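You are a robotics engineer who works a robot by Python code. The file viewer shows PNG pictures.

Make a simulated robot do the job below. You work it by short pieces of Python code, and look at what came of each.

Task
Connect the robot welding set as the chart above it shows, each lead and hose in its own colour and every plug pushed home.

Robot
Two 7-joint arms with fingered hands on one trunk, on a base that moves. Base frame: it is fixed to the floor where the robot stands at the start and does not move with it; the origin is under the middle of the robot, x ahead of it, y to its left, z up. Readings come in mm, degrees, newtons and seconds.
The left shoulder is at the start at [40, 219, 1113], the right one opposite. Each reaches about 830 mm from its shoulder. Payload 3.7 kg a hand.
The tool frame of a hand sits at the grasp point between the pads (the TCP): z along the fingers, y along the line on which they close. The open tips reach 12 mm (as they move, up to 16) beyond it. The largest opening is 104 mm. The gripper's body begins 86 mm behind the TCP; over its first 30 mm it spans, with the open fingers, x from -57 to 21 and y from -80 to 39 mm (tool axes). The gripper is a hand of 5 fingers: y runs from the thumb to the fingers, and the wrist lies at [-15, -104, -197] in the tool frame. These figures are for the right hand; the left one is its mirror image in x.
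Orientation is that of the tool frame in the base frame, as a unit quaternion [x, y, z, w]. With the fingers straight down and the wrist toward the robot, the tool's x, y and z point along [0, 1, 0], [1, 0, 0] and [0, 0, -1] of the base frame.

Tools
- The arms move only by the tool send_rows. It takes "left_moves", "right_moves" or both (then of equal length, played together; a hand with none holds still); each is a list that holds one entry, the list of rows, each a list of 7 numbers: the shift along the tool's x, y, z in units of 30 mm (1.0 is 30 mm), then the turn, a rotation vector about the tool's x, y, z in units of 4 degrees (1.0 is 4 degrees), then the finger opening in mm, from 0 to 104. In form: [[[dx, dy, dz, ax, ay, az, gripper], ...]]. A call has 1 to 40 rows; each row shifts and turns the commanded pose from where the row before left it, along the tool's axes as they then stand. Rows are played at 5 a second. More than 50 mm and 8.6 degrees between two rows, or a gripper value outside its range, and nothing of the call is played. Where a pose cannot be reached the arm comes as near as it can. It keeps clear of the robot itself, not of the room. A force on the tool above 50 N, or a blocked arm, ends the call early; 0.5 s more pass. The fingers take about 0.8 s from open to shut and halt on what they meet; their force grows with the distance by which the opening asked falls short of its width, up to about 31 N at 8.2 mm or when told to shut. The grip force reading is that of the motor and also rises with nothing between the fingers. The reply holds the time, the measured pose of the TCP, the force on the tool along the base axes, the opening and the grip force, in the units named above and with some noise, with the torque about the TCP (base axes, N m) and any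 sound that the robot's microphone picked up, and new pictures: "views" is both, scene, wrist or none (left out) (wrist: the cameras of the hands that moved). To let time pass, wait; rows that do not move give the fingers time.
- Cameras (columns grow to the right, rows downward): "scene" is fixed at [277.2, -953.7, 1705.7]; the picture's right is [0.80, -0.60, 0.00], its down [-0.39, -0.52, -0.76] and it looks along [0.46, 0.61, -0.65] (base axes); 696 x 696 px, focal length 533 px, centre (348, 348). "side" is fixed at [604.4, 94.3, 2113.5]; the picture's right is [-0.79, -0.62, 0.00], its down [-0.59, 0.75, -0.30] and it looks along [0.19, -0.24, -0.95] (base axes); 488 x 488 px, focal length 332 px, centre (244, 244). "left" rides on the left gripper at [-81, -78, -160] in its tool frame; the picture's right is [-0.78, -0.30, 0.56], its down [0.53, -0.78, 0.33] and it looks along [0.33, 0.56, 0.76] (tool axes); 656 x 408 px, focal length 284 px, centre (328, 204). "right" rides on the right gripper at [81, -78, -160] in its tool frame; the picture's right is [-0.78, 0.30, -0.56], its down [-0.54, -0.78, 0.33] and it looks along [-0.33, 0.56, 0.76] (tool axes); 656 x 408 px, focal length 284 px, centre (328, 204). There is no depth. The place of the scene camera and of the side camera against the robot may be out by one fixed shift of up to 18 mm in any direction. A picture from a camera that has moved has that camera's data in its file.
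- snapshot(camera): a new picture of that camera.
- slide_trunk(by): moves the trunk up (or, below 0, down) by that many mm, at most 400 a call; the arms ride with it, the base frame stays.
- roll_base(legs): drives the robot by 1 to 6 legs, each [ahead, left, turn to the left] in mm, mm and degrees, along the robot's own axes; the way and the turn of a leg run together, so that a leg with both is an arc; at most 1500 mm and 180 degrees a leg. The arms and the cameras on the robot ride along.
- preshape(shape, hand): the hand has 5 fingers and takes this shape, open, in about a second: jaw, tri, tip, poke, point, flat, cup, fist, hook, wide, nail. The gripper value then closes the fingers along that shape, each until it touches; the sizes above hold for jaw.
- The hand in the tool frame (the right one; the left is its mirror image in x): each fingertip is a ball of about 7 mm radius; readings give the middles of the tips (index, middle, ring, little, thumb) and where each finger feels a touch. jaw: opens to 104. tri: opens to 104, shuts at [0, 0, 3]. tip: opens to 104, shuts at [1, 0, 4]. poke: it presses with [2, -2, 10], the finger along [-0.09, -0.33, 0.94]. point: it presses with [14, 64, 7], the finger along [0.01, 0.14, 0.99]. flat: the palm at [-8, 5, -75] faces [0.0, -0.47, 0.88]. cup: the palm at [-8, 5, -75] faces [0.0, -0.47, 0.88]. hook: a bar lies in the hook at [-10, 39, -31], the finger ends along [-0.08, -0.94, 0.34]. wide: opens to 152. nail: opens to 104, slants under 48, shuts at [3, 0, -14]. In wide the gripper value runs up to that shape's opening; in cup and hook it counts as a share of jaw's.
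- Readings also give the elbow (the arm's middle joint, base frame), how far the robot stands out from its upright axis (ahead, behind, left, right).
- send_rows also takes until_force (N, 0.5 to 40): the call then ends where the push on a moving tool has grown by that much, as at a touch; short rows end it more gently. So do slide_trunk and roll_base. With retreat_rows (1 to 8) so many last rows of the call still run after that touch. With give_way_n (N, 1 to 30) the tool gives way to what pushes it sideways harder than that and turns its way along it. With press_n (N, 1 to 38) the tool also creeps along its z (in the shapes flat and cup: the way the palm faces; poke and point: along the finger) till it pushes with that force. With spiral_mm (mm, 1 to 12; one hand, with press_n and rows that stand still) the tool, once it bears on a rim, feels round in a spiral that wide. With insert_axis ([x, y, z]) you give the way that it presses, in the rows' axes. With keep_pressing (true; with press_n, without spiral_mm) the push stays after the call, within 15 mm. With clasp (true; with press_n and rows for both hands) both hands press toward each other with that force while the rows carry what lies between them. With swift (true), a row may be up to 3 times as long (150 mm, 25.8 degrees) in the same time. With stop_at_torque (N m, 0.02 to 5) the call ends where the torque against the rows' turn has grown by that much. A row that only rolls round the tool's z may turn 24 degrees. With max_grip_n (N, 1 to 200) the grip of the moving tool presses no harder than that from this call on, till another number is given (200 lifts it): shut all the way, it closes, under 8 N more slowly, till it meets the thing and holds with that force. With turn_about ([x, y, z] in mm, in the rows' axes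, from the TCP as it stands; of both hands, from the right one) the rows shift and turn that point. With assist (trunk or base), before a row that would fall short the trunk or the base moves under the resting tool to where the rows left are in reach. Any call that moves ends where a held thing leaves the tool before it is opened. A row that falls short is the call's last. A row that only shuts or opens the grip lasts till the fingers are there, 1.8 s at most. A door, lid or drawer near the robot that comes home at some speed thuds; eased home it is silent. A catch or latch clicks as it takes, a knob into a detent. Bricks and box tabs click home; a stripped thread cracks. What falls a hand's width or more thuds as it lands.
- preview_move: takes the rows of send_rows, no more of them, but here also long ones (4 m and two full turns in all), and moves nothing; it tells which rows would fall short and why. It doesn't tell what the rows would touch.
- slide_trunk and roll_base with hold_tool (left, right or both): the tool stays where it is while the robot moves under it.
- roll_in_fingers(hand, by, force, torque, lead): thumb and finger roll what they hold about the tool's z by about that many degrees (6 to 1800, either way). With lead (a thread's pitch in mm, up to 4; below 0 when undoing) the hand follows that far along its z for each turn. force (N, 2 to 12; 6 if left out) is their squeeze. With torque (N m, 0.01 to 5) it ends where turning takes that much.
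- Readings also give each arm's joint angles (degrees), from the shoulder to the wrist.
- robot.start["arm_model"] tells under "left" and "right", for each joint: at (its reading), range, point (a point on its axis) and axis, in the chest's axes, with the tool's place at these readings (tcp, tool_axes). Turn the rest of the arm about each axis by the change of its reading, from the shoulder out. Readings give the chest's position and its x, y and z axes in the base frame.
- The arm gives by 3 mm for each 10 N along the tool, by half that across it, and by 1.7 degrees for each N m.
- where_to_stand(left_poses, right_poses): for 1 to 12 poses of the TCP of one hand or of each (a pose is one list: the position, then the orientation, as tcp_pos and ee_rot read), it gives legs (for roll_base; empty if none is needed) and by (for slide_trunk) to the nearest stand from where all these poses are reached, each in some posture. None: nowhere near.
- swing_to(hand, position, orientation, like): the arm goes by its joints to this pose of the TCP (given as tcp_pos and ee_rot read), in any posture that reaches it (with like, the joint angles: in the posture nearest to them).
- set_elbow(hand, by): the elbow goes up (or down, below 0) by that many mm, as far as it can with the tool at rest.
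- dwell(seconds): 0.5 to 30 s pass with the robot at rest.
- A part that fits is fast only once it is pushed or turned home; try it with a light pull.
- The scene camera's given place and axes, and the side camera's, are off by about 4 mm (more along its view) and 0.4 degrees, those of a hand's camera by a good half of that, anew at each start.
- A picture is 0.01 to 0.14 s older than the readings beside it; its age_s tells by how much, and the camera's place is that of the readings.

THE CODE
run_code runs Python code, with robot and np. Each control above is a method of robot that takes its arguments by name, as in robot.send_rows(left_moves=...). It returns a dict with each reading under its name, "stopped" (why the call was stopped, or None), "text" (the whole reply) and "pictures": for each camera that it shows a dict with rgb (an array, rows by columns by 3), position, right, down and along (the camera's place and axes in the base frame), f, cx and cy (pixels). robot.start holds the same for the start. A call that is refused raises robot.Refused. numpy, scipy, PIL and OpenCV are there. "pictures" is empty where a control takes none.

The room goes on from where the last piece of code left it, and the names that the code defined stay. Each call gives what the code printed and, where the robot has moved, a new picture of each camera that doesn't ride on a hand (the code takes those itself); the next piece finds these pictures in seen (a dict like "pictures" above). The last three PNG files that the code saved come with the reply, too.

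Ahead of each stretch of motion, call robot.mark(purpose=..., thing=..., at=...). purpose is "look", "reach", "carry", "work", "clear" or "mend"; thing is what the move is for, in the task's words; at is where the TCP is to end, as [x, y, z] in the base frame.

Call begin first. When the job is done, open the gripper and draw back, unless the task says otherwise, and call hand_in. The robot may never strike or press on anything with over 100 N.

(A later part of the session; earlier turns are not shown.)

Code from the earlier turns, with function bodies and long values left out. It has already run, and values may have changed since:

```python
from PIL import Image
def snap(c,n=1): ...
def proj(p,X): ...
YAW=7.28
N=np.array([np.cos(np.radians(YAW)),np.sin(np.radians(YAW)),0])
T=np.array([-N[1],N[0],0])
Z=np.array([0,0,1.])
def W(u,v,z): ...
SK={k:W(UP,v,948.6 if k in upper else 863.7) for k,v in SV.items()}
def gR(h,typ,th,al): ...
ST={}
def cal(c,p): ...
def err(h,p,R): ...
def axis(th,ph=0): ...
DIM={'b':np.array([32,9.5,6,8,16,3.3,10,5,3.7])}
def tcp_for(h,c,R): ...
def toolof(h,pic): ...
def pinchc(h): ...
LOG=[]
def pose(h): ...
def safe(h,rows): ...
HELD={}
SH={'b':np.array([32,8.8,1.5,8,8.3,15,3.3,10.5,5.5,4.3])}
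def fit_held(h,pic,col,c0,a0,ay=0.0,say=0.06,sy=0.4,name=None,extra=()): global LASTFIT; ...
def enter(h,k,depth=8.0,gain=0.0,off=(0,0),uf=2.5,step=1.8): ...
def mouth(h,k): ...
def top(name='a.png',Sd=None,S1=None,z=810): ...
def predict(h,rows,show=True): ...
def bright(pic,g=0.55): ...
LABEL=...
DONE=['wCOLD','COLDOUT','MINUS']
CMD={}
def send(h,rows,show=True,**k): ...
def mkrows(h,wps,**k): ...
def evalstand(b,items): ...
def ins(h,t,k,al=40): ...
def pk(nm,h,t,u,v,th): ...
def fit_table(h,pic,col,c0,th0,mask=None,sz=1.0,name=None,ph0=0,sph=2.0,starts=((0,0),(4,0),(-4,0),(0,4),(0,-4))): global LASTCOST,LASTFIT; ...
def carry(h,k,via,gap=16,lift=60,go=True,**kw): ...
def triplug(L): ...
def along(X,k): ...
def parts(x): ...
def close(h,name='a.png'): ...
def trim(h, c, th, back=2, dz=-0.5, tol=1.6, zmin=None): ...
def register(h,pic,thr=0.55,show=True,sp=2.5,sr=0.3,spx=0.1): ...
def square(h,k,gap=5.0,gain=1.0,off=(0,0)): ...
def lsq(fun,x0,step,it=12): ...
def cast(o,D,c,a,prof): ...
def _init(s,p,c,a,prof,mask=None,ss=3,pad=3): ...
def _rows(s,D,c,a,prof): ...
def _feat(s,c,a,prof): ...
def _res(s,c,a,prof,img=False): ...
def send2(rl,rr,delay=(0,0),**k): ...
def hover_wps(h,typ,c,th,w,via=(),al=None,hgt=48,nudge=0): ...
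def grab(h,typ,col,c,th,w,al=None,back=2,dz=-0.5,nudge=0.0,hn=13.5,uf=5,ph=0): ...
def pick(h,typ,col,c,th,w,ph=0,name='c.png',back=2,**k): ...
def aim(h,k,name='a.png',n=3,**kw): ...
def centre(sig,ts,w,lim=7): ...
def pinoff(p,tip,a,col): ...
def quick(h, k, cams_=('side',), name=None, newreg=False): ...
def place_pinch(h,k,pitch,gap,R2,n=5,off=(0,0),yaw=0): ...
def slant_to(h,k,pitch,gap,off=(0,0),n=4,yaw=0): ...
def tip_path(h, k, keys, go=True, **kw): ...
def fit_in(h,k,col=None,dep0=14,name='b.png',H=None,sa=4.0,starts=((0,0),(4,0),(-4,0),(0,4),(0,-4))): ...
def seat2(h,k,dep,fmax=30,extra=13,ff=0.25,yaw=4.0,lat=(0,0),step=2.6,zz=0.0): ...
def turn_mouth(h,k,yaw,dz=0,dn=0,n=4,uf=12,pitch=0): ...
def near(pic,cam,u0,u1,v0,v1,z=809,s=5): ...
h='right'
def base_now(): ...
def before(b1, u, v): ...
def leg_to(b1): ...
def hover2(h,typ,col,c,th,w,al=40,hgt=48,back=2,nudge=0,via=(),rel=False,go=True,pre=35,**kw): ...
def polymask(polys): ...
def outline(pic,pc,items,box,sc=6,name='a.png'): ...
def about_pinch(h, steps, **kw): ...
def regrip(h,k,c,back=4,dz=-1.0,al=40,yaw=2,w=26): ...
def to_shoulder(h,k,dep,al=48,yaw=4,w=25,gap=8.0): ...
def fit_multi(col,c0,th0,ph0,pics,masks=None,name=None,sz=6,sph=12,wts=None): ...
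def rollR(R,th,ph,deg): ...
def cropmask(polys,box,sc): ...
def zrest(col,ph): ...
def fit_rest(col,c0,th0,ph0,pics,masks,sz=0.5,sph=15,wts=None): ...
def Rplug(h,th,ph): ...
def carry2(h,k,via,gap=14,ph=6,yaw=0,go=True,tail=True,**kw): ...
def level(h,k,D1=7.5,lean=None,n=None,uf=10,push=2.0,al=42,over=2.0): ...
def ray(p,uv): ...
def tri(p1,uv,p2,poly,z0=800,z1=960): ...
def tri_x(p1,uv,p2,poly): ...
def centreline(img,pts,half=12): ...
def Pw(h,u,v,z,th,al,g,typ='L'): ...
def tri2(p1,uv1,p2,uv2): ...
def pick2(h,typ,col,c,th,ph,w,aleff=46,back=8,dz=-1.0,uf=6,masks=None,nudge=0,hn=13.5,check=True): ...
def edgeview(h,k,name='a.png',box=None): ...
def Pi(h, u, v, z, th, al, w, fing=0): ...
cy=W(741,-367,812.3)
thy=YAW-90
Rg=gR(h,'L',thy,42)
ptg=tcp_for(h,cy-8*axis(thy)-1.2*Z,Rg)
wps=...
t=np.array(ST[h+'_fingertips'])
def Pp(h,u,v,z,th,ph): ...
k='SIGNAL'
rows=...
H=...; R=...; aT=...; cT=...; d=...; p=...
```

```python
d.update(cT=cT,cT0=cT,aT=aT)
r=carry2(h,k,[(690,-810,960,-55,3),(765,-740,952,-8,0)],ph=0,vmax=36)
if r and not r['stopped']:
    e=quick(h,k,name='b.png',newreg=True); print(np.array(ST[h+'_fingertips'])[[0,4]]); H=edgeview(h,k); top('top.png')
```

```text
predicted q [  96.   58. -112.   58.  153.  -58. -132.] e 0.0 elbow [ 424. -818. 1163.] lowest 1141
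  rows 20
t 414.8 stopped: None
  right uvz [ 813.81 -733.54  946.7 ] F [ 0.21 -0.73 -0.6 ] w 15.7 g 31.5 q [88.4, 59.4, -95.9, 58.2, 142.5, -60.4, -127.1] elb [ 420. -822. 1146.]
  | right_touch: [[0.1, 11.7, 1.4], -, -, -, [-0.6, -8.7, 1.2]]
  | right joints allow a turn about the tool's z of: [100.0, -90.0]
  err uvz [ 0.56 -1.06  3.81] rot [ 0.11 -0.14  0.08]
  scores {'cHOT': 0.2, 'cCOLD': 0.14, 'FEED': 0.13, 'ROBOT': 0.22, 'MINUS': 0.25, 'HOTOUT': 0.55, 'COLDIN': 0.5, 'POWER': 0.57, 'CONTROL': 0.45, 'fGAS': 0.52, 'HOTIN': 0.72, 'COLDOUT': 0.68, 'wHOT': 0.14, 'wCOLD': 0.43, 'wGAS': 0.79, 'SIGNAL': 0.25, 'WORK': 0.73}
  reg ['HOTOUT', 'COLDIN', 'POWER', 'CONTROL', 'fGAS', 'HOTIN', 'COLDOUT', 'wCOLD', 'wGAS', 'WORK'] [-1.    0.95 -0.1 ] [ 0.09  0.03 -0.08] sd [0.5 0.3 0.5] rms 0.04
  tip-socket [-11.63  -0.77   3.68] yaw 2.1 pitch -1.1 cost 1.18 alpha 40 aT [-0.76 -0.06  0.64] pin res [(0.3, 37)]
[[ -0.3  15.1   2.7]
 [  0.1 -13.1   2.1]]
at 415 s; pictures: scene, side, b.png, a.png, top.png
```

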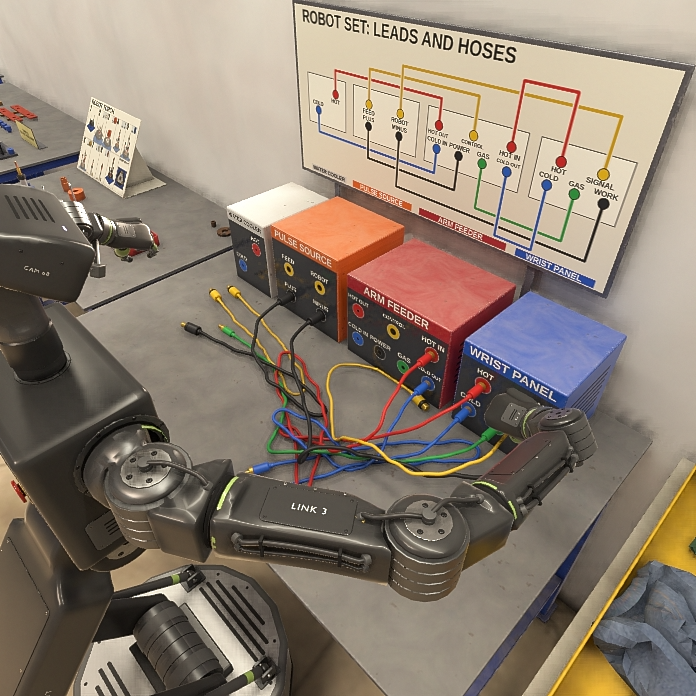

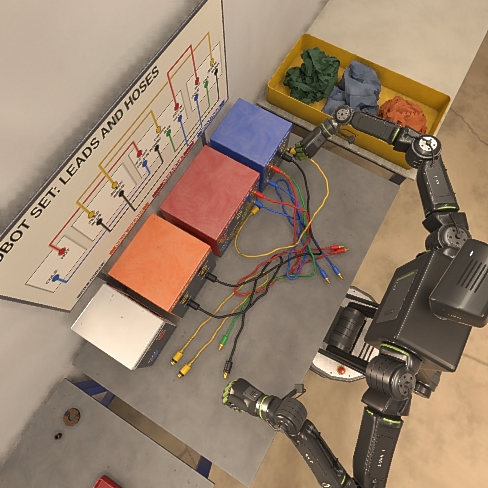

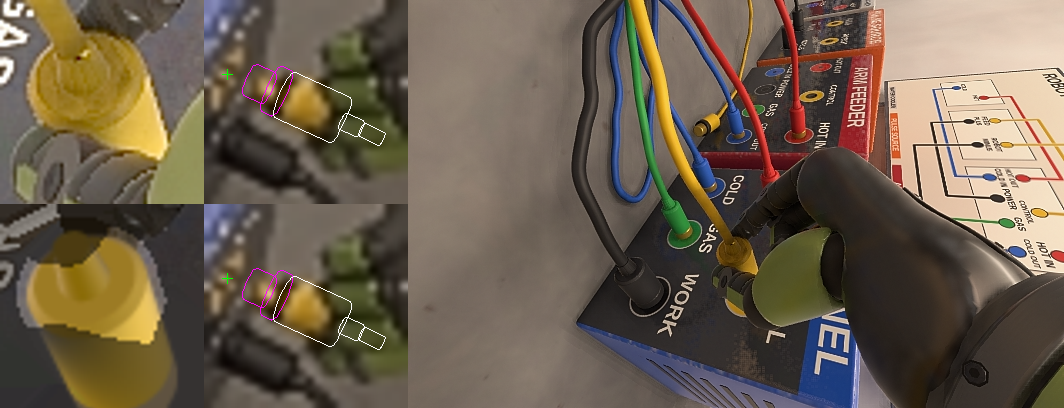

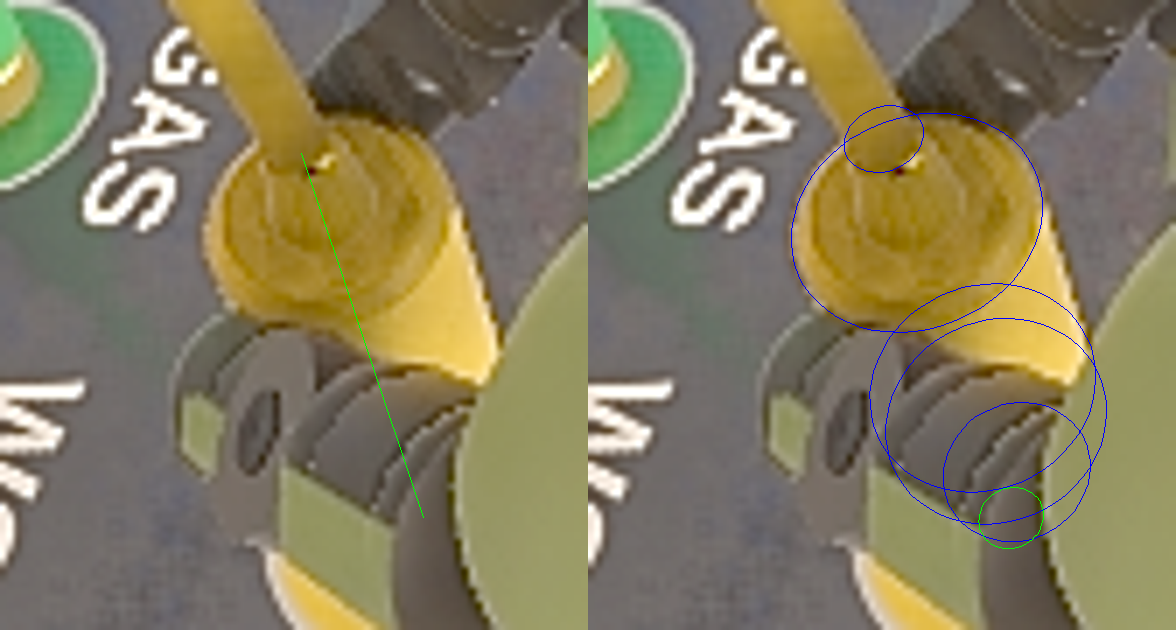

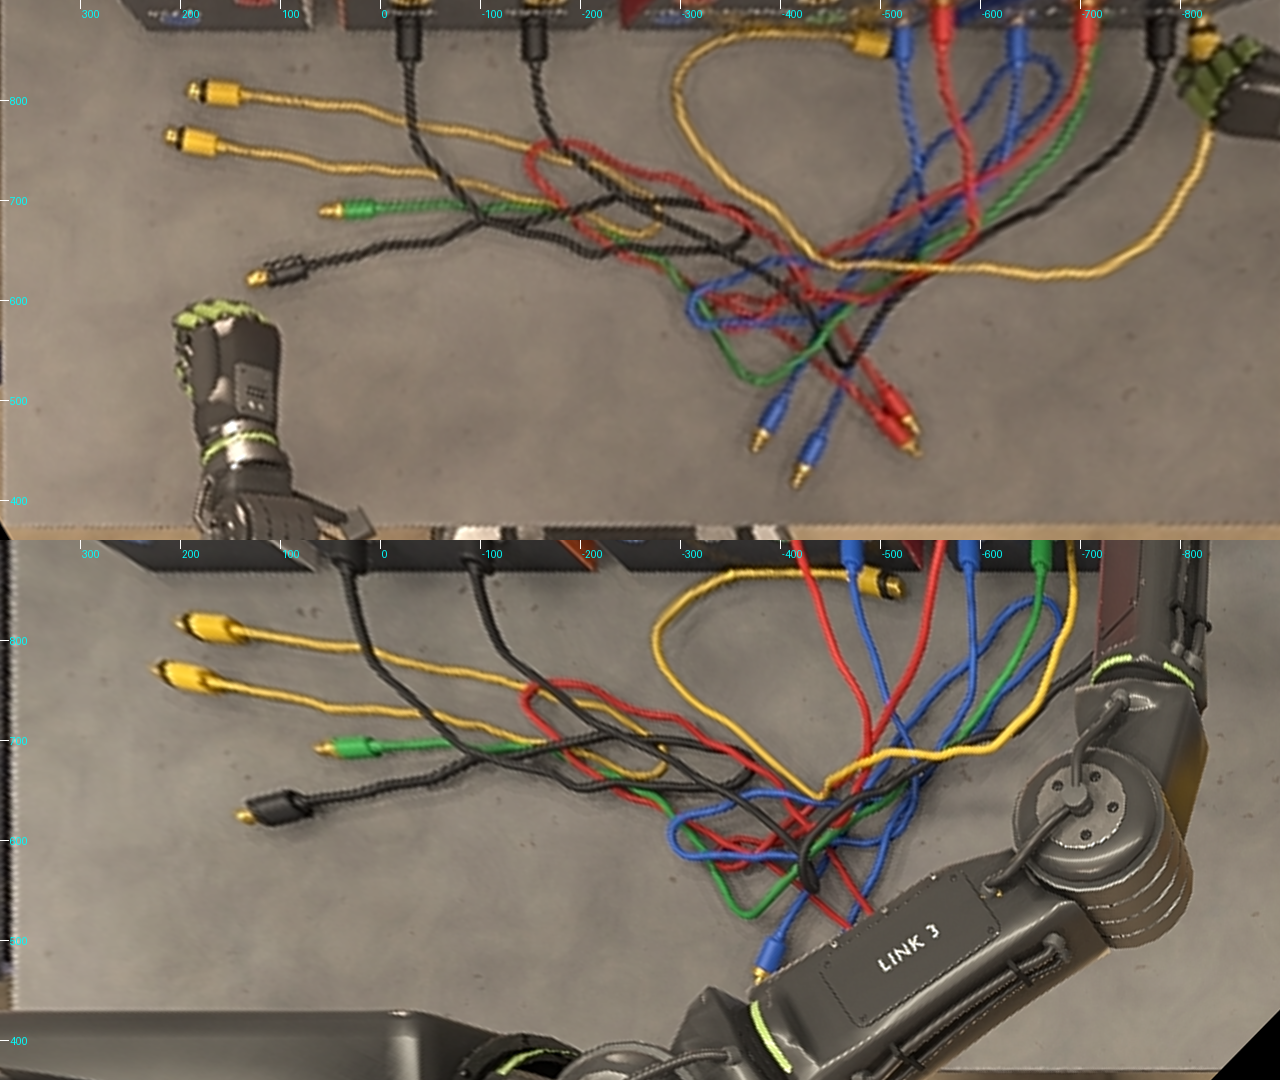

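```python
import inspect
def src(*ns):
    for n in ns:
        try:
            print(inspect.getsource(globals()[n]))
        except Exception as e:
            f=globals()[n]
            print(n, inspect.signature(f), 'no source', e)
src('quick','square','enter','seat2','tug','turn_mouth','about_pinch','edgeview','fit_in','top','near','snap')
print(DONE, h, k)
```

```text
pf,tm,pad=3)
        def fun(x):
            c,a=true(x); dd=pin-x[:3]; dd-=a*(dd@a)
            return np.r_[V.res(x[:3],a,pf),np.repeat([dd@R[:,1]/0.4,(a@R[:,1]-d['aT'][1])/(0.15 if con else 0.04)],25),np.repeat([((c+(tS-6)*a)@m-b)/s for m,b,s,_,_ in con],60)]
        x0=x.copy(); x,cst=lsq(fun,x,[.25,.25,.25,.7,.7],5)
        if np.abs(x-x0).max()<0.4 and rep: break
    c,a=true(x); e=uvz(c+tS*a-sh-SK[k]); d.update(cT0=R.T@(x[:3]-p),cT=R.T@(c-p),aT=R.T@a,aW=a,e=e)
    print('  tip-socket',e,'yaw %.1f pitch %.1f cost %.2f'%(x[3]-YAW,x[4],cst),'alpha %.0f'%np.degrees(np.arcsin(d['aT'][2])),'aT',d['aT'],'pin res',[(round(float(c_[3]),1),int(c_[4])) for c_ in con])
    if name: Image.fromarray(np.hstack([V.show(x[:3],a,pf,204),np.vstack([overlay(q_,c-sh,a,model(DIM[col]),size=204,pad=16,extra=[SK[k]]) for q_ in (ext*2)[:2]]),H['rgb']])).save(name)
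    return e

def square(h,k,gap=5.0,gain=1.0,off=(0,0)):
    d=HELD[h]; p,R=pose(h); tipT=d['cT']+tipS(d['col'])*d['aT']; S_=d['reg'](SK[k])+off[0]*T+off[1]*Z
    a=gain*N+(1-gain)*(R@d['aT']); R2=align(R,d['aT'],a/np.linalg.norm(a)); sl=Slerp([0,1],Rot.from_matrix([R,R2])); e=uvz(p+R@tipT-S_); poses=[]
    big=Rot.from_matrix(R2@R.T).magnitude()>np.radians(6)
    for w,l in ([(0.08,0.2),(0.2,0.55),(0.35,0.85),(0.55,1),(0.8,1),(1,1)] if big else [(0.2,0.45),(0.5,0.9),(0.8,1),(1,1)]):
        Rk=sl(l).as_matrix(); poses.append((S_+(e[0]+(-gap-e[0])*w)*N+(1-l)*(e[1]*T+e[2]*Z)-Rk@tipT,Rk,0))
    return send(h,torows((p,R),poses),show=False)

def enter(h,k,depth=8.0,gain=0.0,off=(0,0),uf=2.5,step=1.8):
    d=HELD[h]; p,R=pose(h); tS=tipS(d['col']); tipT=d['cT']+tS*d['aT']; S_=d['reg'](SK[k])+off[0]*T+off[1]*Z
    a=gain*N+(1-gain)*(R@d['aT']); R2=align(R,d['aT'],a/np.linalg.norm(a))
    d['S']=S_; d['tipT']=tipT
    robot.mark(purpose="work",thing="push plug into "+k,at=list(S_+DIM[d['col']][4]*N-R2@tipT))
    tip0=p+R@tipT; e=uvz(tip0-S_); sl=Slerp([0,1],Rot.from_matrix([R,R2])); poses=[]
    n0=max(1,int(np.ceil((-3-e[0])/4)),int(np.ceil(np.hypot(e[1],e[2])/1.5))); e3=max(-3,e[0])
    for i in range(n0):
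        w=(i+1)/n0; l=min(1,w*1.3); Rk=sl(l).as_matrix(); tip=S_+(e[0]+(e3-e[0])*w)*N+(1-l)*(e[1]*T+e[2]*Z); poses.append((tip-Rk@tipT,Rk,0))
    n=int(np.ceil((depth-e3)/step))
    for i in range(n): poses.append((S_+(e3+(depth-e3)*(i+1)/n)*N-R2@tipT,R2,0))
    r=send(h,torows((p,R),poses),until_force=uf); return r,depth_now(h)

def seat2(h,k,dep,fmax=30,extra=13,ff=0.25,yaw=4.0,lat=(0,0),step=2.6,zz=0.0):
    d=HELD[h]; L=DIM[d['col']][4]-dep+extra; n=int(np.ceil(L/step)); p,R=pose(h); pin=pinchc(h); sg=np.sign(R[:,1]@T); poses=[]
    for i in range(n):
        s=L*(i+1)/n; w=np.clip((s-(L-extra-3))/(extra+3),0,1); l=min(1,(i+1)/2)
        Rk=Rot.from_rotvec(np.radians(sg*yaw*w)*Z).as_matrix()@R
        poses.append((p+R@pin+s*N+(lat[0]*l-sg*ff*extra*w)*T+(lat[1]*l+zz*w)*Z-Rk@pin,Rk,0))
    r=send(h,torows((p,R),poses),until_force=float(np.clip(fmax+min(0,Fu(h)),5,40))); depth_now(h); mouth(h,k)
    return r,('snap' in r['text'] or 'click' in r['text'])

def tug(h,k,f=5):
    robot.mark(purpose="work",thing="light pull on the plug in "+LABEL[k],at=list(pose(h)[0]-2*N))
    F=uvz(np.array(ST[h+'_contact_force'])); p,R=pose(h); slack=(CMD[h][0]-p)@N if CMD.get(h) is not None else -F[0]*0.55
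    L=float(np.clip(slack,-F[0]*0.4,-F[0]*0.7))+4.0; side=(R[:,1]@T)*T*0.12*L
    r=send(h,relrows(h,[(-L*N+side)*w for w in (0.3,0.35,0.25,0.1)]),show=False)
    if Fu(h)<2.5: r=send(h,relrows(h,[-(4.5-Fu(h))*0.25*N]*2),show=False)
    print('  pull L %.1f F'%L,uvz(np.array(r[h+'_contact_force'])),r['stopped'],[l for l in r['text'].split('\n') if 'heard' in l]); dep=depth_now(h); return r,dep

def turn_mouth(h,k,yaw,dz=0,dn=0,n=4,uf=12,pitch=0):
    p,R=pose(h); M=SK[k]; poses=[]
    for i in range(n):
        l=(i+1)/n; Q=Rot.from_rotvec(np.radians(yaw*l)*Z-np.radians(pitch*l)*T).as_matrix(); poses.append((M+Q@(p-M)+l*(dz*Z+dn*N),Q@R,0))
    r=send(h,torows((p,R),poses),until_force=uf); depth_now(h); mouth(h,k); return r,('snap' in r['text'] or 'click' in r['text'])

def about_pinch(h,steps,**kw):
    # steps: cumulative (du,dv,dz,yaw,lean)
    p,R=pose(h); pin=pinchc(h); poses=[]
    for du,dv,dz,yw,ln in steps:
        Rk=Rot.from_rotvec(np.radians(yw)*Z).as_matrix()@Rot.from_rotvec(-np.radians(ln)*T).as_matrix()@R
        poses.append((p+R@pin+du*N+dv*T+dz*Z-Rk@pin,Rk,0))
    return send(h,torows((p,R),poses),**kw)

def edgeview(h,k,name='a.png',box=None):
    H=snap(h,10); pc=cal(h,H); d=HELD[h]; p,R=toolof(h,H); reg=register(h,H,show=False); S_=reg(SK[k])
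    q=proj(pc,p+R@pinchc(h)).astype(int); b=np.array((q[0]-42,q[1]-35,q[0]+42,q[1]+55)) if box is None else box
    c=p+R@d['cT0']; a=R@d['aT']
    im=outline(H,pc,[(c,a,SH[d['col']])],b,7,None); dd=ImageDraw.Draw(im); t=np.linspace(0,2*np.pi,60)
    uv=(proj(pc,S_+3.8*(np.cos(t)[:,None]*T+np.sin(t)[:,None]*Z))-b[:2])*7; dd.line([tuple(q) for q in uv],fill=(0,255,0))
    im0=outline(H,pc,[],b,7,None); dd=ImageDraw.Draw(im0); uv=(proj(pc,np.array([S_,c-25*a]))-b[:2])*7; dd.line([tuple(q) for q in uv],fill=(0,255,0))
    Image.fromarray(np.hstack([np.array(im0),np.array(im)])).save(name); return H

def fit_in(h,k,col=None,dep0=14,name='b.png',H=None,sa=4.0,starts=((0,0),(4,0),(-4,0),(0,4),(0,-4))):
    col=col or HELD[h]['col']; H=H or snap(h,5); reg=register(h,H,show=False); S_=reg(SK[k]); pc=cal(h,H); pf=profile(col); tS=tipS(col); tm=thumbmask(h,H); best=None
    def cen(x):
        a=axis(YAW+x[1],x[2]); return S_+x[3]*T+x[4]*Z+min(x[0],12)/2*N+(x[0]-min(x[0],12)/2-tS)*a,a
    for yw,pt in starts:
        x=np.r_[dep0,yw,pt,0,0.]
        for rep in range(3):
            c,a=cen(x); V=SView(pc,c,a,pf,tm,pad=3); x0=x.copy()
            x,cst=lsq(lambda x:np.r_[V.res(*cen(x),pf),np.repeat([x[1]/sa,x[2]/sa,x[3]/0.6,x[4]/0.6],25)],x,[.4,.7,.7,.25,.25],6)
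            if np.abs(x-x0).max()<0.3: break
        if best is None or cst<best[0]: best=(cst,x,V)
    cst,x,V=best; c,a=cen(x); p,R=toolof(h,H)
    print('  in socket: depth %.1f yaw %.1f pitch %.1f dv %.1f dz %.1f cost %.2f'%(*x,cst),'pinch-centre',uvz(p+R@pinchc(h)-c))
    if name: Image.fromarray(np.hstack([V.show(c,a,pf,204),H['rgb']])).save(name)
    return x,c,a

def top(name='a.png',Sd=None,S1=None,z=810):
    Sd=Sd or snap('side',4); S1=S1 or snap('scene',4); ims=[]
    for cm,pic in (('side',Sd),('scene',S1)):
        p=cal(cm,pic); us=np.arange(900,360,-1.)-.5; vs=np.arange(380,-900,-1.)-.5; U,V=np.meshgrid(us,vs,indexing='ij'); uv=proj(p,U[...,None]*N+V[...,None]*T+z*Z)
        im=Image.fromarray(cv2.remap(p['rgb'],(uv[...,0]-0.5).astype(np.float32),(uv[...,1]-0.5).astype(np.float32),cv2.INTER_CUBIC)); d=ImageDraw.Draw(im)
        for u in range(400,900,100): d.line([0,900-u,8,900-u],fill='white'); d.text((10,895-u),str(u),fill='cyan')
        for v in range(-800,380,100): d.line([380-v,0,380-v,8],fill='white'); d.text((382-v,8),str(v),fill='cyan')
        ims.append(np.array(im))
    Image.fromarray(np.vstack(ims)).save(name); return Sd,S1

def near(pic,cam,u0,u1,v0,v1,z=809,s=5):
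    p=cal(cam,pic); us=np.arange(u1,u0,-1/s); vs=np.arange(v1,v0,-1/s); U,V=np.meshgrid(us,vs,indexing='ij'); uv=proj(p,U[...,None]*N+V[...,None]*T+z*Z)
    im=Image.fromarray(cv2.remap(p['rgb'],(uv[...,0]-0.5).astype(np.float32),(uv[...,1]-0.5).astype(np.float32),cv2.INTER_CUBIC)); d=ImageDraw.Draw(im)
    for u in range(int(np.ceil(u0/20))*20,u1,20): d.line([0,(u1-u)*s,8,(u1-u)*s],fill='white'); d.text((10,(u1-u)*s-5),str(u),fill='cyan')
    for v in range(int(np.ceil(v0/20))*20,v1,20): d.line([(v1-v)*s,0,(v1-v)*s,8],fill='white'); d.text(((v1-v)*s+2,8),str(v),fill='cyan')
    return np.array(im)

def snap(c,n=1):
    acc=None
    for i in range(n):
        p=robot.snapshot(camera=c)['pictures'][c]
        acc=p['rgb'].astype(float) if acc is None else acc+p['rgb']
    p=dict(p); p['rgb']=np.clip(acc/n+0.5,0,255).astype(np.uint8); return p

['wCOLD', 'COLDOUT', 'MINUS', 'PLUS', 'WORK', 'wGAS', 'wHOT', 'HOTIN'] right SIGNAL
at 415 s; pictures: none, as the robot has not moved
```

```python
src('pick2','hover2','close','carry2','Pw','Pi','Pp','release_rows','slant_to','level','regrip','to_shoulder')
Sd,S1=top('a.png')
H=snap('right',5); Image.fromarray(H['rgb']).save('b.png')
```

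```text
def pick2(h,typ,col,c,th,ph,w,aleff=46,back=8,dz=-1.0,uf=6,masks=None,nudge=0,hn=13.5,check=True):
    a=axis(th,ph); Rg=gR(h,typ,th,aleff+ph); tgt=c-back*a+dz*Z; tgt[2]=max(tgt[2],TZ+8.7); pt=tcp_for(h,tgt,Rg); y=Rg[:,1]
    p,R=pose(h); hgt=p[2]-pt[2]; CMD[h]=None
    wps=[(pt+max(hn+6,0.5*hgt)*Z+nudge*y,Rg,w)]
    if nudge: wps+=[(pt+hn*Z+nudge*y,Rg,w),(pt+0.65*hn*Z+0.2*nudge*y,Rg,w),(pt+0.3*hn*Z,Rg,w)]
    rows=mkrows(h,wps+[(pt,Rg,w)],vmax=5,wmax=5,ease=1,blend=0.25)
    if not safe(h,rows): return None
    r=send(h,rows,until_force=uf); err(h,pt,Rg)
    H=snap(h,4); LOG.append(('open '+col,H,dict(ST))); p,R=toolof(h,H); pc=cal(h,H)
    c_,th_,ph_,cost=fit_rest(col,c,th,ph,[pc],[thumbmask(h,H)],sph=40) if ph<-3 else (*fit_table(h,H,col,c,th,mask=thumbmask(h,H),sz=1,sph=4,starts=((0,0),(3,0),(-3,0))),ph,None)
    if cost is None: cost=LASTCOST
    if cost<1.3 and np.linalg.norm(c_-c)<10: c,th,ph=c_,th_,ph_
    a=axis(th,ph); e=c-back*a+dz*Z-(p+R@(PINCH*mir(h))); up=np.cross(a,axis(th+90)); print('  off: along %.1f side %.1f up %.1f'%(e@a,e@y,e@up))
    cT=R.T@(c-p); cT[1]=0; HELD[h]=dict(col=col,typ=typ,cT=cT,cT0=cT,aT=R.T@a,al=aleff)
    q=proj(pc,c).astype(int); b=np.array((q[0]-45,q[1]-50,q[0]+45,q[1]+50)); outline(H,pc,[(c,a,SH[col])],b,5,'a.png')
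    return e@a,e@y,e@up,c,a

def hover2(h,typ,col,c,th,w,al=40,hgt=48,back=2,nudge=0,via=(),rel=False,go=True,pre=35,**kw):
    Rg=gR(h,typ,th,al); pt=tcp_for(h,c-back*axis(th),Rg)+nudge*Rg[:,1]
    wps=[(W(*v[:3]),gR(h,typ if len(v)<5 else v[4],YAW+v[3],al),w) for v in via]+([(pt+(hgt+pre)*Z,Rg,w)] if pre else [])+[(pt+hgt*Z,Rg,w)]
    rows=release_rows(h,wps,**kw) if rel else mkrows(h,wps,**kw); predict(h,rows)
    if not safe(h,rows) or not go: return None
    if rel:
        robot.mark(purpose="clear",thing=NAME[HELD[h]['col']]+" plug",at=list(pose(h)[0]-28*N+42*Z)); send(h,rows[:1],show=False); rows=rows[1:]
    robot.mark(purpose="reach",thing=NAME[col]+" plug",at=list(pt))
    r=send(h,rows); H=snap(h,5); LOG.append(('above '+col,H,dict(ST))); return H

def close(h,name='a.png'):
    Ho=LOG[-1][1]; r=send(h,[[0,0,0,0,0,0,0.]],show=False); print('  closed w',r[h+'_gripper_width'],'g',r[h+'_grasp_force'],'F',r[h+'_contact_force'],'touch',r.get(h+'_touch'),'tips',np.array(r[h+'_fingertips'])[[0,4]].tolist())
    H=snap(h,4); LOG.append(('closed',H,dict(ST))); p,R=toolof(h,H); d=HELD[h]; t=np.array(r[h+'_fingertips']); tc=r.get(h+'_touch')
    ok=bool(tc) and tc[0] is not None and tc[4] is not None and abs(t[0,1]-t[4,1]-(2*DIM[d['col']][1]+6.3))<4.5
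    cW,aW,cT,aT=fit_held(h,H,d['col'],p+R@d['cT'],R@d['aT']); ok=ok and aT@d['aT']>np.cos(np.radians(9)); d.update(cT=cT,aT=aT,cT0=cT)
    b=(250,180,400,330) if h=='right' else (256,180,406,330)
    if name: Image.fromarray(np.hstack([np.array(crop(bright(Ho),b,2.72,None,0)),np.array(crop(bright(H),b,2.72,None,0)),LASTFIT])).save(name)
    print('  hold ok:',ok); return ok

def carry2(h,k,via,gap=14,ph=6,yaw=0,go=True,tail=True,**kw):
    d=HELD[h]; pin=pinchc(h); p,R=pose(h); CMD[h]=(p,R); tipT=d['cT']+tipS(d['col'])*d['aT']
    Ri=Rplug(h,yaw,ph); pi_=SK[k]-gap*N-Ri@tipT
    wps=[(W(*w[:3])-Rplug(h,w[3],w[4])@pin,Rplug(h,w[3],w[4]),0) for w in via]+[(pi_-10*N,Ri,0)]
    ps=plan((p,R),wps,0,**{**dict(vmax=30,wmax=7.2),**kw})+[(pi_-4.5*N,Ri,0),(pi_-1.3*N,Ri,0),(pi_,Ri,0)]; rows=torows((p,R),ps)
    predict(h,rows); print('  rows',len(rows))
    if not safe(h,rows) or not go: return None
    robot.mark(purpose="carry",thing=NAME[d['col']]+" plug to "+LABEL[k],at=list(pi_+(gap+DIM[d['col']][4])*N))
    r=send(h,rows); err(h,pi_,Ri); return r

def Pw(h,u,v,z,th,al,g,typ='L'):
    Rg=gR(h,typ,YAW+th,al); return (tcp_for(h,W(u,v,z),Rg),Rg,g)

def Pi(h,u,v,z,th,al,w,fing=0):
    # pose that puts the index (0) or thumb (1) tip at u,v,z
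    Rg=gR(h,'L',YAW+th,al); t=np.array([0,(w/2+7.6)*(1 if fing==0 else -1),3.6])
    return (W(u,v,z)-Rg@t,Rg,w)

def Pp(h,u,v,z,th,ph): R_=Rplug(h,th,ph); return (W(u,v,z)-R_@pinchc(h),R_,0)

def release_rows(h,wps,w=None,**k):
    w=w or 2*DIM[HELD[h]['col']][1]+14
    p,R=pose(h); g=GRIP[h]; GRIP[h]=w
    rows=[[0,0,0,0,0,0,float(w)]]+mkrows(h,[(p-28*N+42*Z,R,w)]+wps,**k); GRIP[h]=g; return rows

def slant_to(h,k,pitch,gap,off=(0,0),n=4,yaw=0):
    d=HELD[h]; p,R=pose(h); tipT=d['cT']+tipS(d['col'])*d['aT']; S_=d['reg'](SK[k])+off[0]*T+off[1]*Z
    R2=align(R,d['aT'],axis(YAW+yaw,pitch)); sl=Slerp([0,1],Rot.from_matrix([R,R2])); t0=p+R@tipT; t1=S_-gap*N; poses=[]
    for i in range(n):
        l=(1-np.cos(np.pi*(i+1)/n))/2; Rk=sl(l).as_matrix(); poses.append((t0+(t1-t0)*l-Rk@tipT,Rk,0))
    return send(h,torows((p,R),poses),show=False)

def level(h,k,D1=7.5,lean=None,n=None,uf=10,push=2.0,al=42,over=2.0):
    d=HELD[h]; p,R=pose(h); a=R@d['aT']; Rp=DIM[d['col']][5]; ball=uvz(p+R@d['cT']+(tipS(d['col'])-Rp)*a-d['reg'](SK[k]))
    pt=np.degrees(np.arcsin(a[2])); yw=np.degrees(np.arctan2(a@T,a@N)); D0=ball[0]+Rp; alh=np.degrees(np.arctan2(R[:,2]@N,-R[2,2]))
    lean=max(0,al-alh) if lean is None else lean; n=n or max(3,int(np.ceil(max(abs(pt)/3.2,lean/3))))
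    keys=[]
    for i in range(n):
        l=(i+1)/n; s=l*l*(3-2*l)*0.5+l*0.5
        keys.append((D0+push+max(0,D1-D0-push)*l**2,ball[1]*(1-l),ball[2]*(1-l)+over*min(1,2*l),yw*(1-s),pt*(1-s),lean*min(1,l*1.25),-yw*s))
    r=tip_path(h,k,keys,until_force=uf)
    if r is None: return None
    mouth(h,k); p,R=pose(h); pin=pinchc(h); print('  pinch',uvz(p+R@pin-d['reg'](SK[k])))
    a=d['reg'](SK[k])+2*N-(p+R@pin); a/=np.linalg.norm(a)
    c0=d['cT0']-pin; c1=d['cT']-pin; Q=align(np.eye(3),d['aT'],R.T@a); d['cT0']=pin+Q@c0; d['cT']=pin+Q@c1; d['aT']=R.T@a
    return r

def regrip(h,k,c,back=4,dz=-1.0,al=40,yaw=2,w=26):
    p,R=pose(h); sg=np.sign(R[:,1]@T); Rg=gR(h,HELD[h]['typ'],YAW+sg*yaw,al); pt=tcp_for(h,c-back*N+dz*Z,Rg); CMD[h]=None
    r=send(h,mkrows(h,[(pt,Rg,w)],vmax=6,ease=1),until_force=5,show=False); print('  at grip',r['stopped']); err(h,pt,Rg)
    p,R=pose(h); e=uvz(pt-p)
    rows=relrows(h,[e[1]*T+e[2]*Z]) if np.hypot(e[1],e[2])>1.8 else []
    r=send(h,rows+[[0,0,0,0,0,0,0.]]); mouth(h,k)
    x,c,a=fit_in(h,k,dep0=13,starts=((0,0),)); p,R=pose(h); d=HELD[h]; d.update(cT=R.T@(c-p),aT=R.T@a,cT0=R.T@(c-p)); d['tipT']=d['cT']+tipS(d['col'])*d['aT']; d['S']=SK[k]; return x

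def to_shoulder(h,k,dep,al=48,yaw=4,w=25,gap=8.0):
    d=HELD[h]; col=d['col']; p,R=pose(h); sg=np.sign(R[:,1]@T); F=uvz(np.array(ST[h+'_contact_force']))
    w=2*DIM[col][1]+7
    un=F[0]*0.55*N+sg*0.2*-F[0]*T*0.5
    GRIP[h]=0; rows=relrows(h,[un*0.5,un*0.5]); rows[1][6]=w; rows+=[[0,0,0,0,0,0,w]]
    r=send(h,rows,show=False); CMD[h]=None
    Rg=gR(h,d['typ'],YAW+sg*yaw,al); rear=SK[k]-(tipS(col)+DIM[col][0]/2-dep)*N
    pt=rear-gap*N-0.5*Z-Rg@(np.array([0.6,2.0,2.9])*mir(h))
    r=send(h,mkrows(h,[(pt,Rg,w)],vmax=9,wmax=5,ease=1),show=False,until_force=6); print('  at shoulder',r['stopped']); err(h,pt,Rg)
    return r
at 415 s; pictures: a.png, b.png
```

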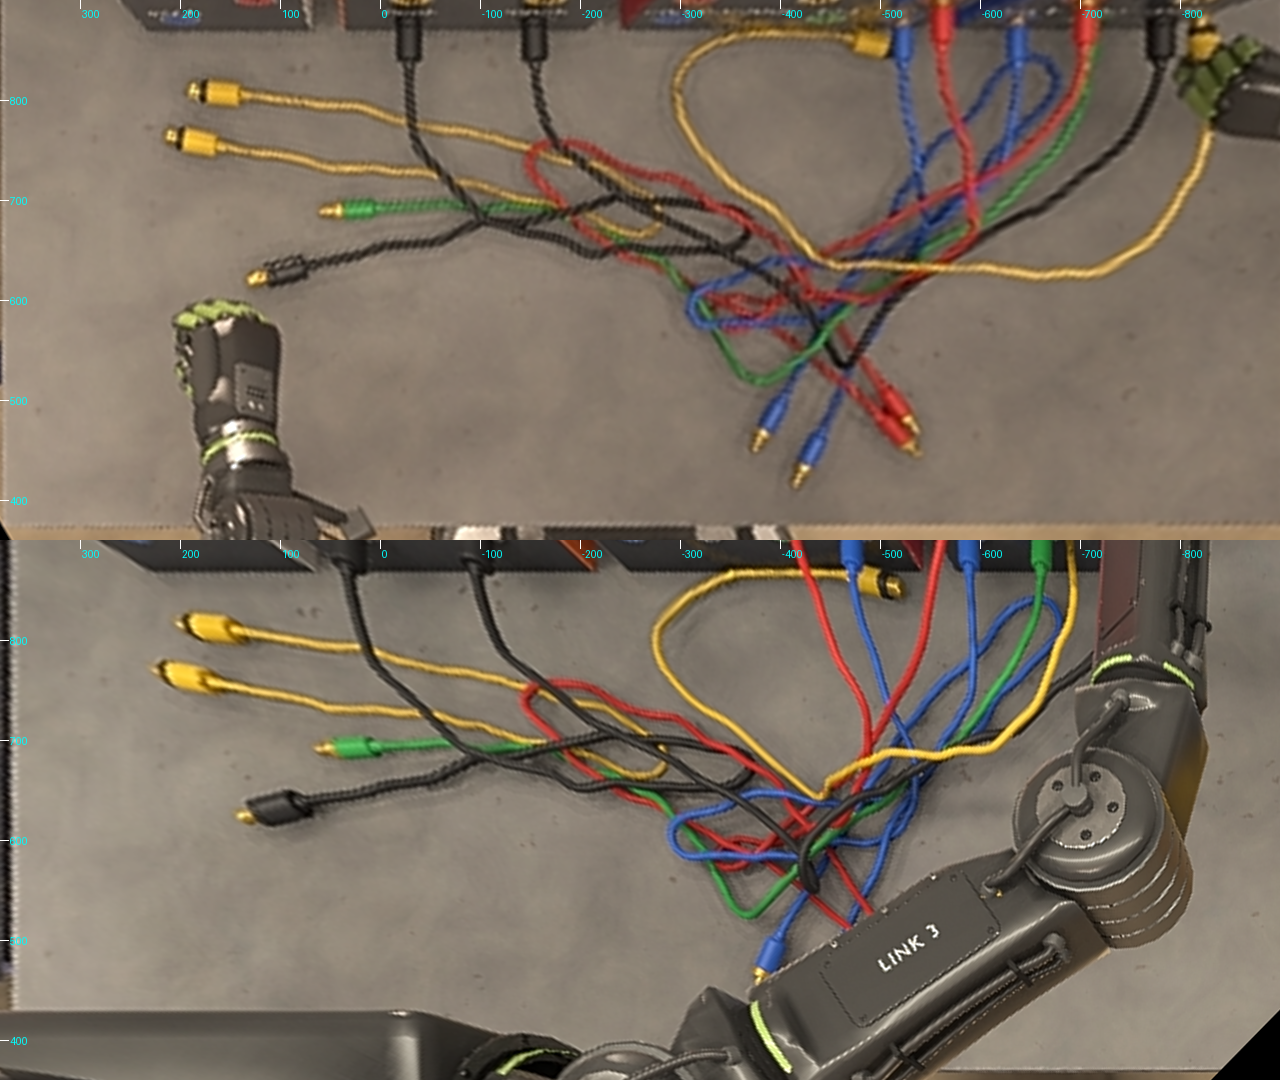

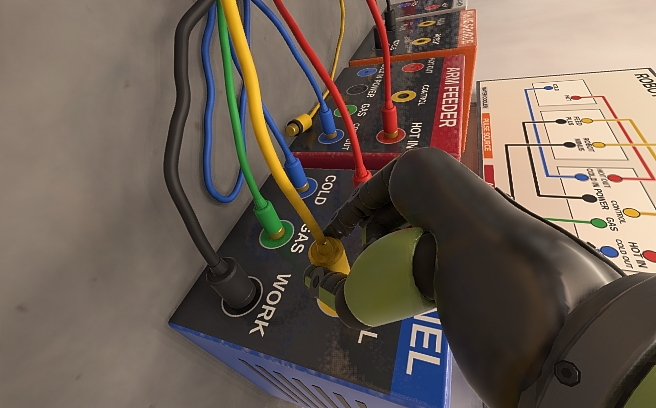

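```python
robot.mark(purpose="carry",thing="yellow plug to "+LABEL[k],at=list(pose(h)[0]+23*N))
r=square(h,k,gap=4.5)
e=quick(h,k,cams_=('side',),name='a.png',newreg=True)
H=edgeview(h,k,'b.png')
print(DIM['y'])
```

```text
scores {'FEED': 0.14, 'ROBOT': 0.28, 'MINUS': 0.15, 'HOTOUT': 0.51, 'COLDIN': 0.52, 'POWER': 0.54, 'CONTROL': 0.43, 'fGAS': 0.49, 'HOTIN': 0.71, 'COLDOUT': 0.66, 'wHOT': 0.21, 'wCOLD': 0.5, 'wGAS': 0.79, 'SIGNAL': 0.25, 'WORK': 0.72}
  reg ['HOTOUT', 'COLDIN', 'POWER', 'CONTROL', 'fGAS', 'HOTIN', 'COLDOUT', 'wCOLD', 'wGAS', 'WORK'] [-0.19  0.66 -0.08] [0.14 0.13 0.05] sd [0.5 0.3 0.5] rms 0.04
  tip-socket [-4.94  0.8  -0.87] yaw -0.3 pitch -0.2 cost 1.30 alpha 40 aT [-0.76 -0.08  0.64] pin res [(0.2, 43)]
[33.   12.    7.2  12.   12.1   8.3  10.8   4.29  3.5 ]
at 416 s; pictures: scene, side, a.png, b.png
```

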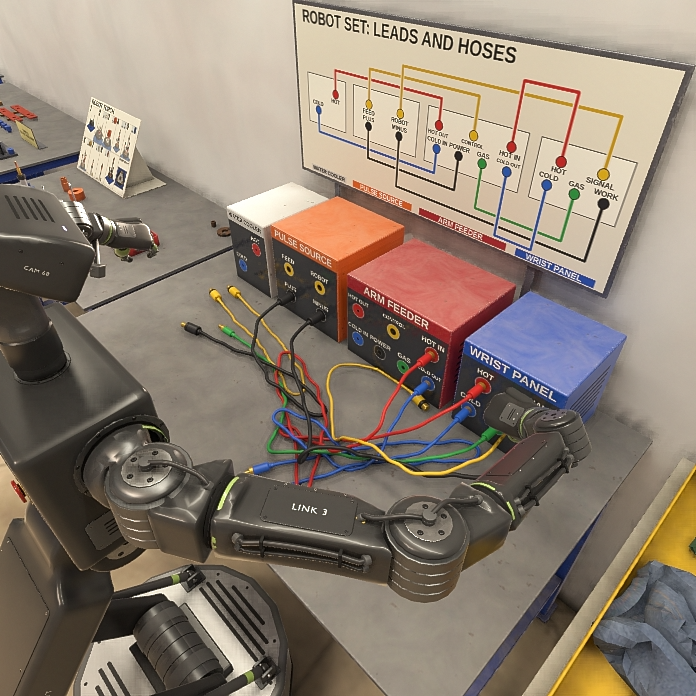

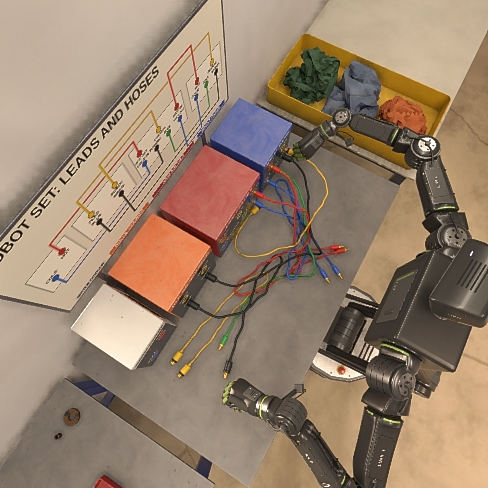

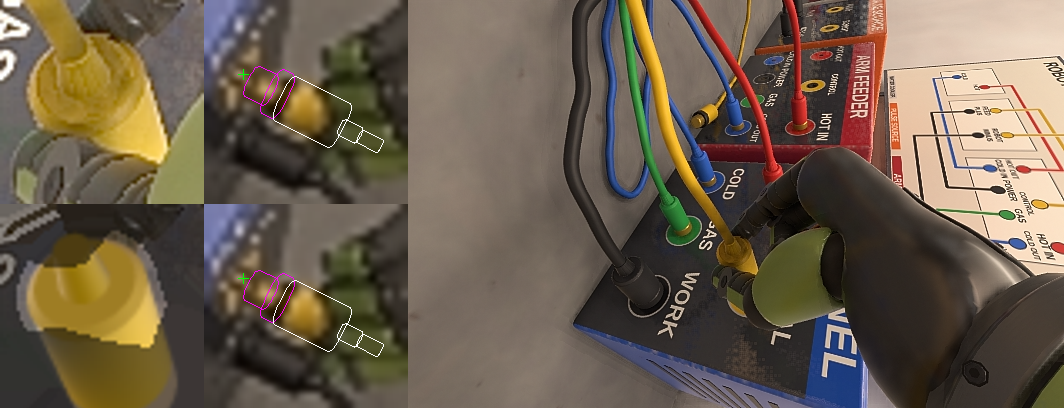

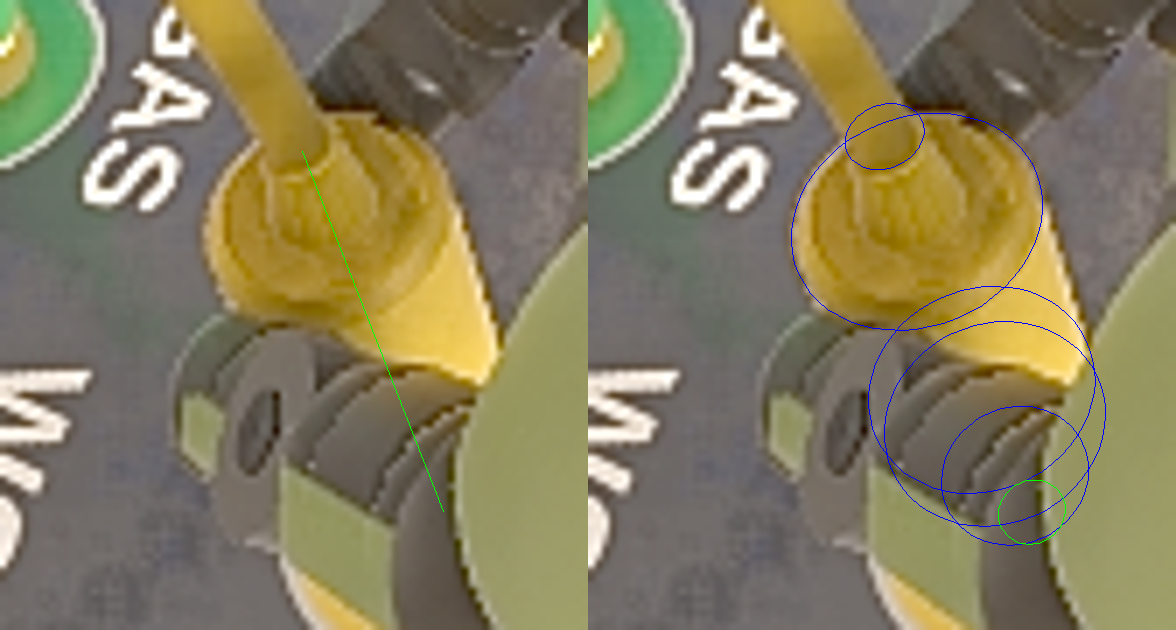

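```python
r,dep=enter(h,k,depth=8)
print(dep); mouth(h,k)
x,c,a=fit_in(h,k,dep0=max(dep if np.isscalar(dep) else 4,2),starts=((0,0),))
```

```text
t 418.3 stopped: stopped in row 8 (right hand): the force on the tool changed by as much as was asked; the commanded pose now lies on the row's line, as far along as the tool got
  right uvz [ 831.06 -731.1   944.3 ] F [ 0.72  0.92 -0.5 ] w 8.4 g 31.5 q [86.7, 56.9, -94.5, 55.1, 142.7, -58.7, -127.3] elb [ 429. -816. 1139.]
  | right_touch: [[-1.1, 12.3, -17.8], [-3.7, 7.8, -31.9], -, -, -]
  | right joints allow a turn about the tool's z of: [100.0, -90.0]
  | stopped in row 8 (right hand): the force on the tool changed by as much as was asked; the commanded pose now lies on the row's line, as far along as the tool got
  depth/offset by hand pose [5.74 0.42 1.14]
5.738516330604248
  F [ 0.72  0.92 -0.5 ] moment about mouth [0.011, -0.023, -0.038] tips [[1.8, 3.6, 0.7], [0.4, -4.2, 0.2]]
  in socket: depth 17.1 yaw -5.1 pitch 8.8 dv 1.1 dz 0.3 cost 1.42 pinch-centre [-23.84  -4.11   0.24]
at 419 s; pictures: scene, side, b.png
```

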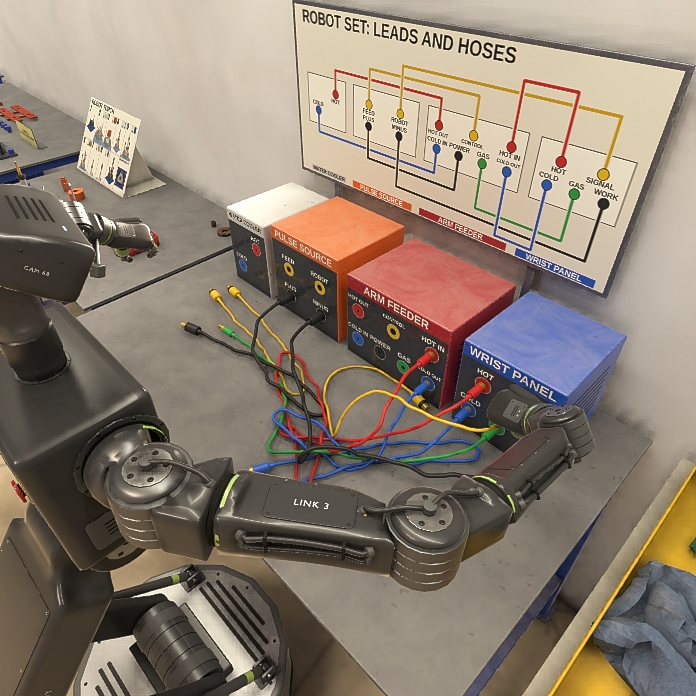

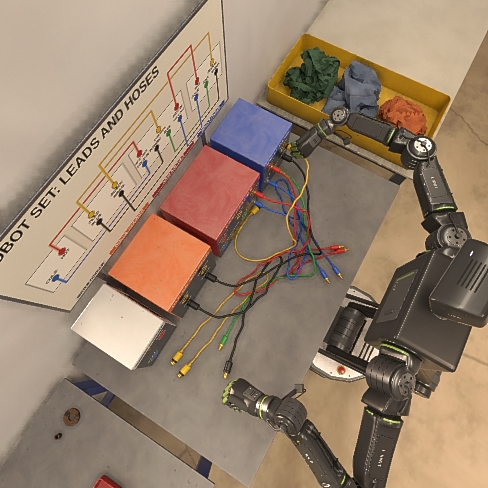

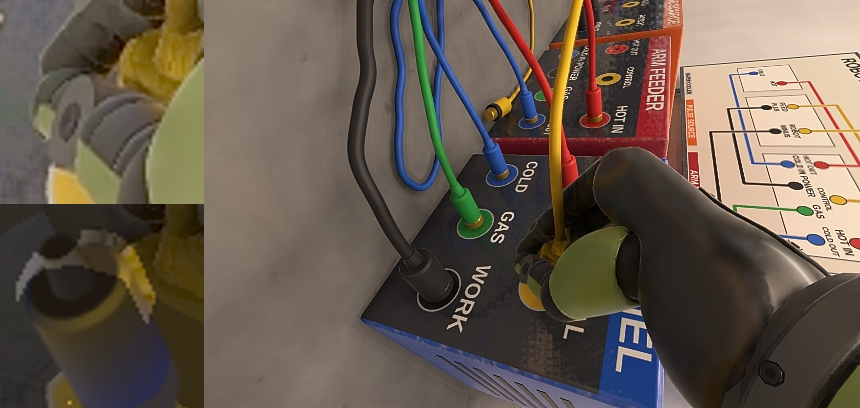

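```python
H=snap('right',10); Sd=snap('side',10); S1=snap('scene',10); HL=snap('left',6)
Image.fromarray(bright(H)['rgb'] if isinstance(bright(H),dict) else bright(H)).crop((260,120,460,340)).resize((1000,1100),Image.BICUBIC).save('a.png')
q=proj(cal('side',Sd),SK[k]).astype(int); 
a1=Image.fromarray(Sd['rgb']).crop((q[0]-20,q[1]-30,q[0]+50,q[1]+40)).resize((700,700),Image.BICUBIC)
q=proj(cal('scene',S1),SK[k]).astype(int); 
a2=Image.fromarray(S1['rgb']).crop((q[0]-60,q[1]-50,q[0]+40,q[1]+50)).resize((700,700),Image.BICUBIC)
Image.fromarray(np.hstack([np.array(a1),np.array(a2)])).save('b.png')
Image.fromarray(HL['rgb']).save('c.png')
print(ST['right_fingertips'],ST.get('right_touch'),ST['right_contact_force'])
print(r['text'])
```

```text
[[1.8, 3.6, 0.7], [-7.8, -1.8, -59.2], [-24.7, -3.5, -65.5], [-36.6, -4.9, -71.0], [0.4, -4.2, 0.2]] [[-1.1, 12.3, -17.8], [-3.7, 7.8, -31.9], None, None, None] [0.6, 1.0, -0.5]
time: 418.3
left_tcp_pos: [544.3, 226.9, 1033.8]
left_ee_rot: [0.738, 0.591, 0.253, -0.203]
left_contact_force: [-0.4, -0.1, 0.1]
left_ft_torque: [-0.03, 0.0, -0.04]
left_gripper_width: 30.9
left_grasp_force: 0.1
left_shape: tip
left_fingertips: [[0.4, 22.7, 4.0], [8.5, -3.4, -47.8], [24.9, -6.7, -55.2], [36.3, -7.3, -61.9], [0.5, -23.9, 2.5]]
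left_joint angles: [119.3, 108.7, -102.2, 131.2, 59.0, -69.7, -8.3]
left_elbow: [147.2, 203.5, 1107.7]
right_tcp_pos: [917.0, -619.9, 944.3]
right_ee_rot: [-0.092, 0.935, 0.036, 0.339]
right_contact_force: [0.6, 1.0, -0.5]
right_ft_torque: [0.01, 0.0, 0.0]
right_gripper_width: 8.4
right_grasp_force: 31.5
right_shape: tip
right_fingertips: [[1.8, 3.6, 0.7], [-7.8, -1.8, -59.2], [-24.7, -3.5, -65.5], [-36.6, -4.9, -71.0], [0.4, -4.2, 0.2]]
right_touch: [[-1.1, 12.3, -17.8], [-3.7, 7.8, -31.9], -, -, -]
right_joint angles: [86.7, 56.9, -94.5, 55.1, 142.7, -58.7, -127.3]
right_elbow: [528.9, -755.0, 1138.8]
right joints allow a turn about the tool's z of: [100.0, -90.0]
trunk travel left (down, up): [-389.0, 82.0]
robot x, y, heading: [239.6, -310.7, 7.4]
stands out: [645.0, 351.0, 590.0, 565.0]
chest position: [244.0, -314.0, 1151.2]
chest axes: [[0.9917, 0.1288, -0.0011], [-0.1288, 0.9917, 0.0], [0.0011, 0.0002, 1.0]]
stopped in row 8 (right hand): the force on the tool changed by as much as was asked; the commanded pose now lies on the row's line, as far along as the tool got
at 419 s; pictures: a.png, b.png, c.png
```

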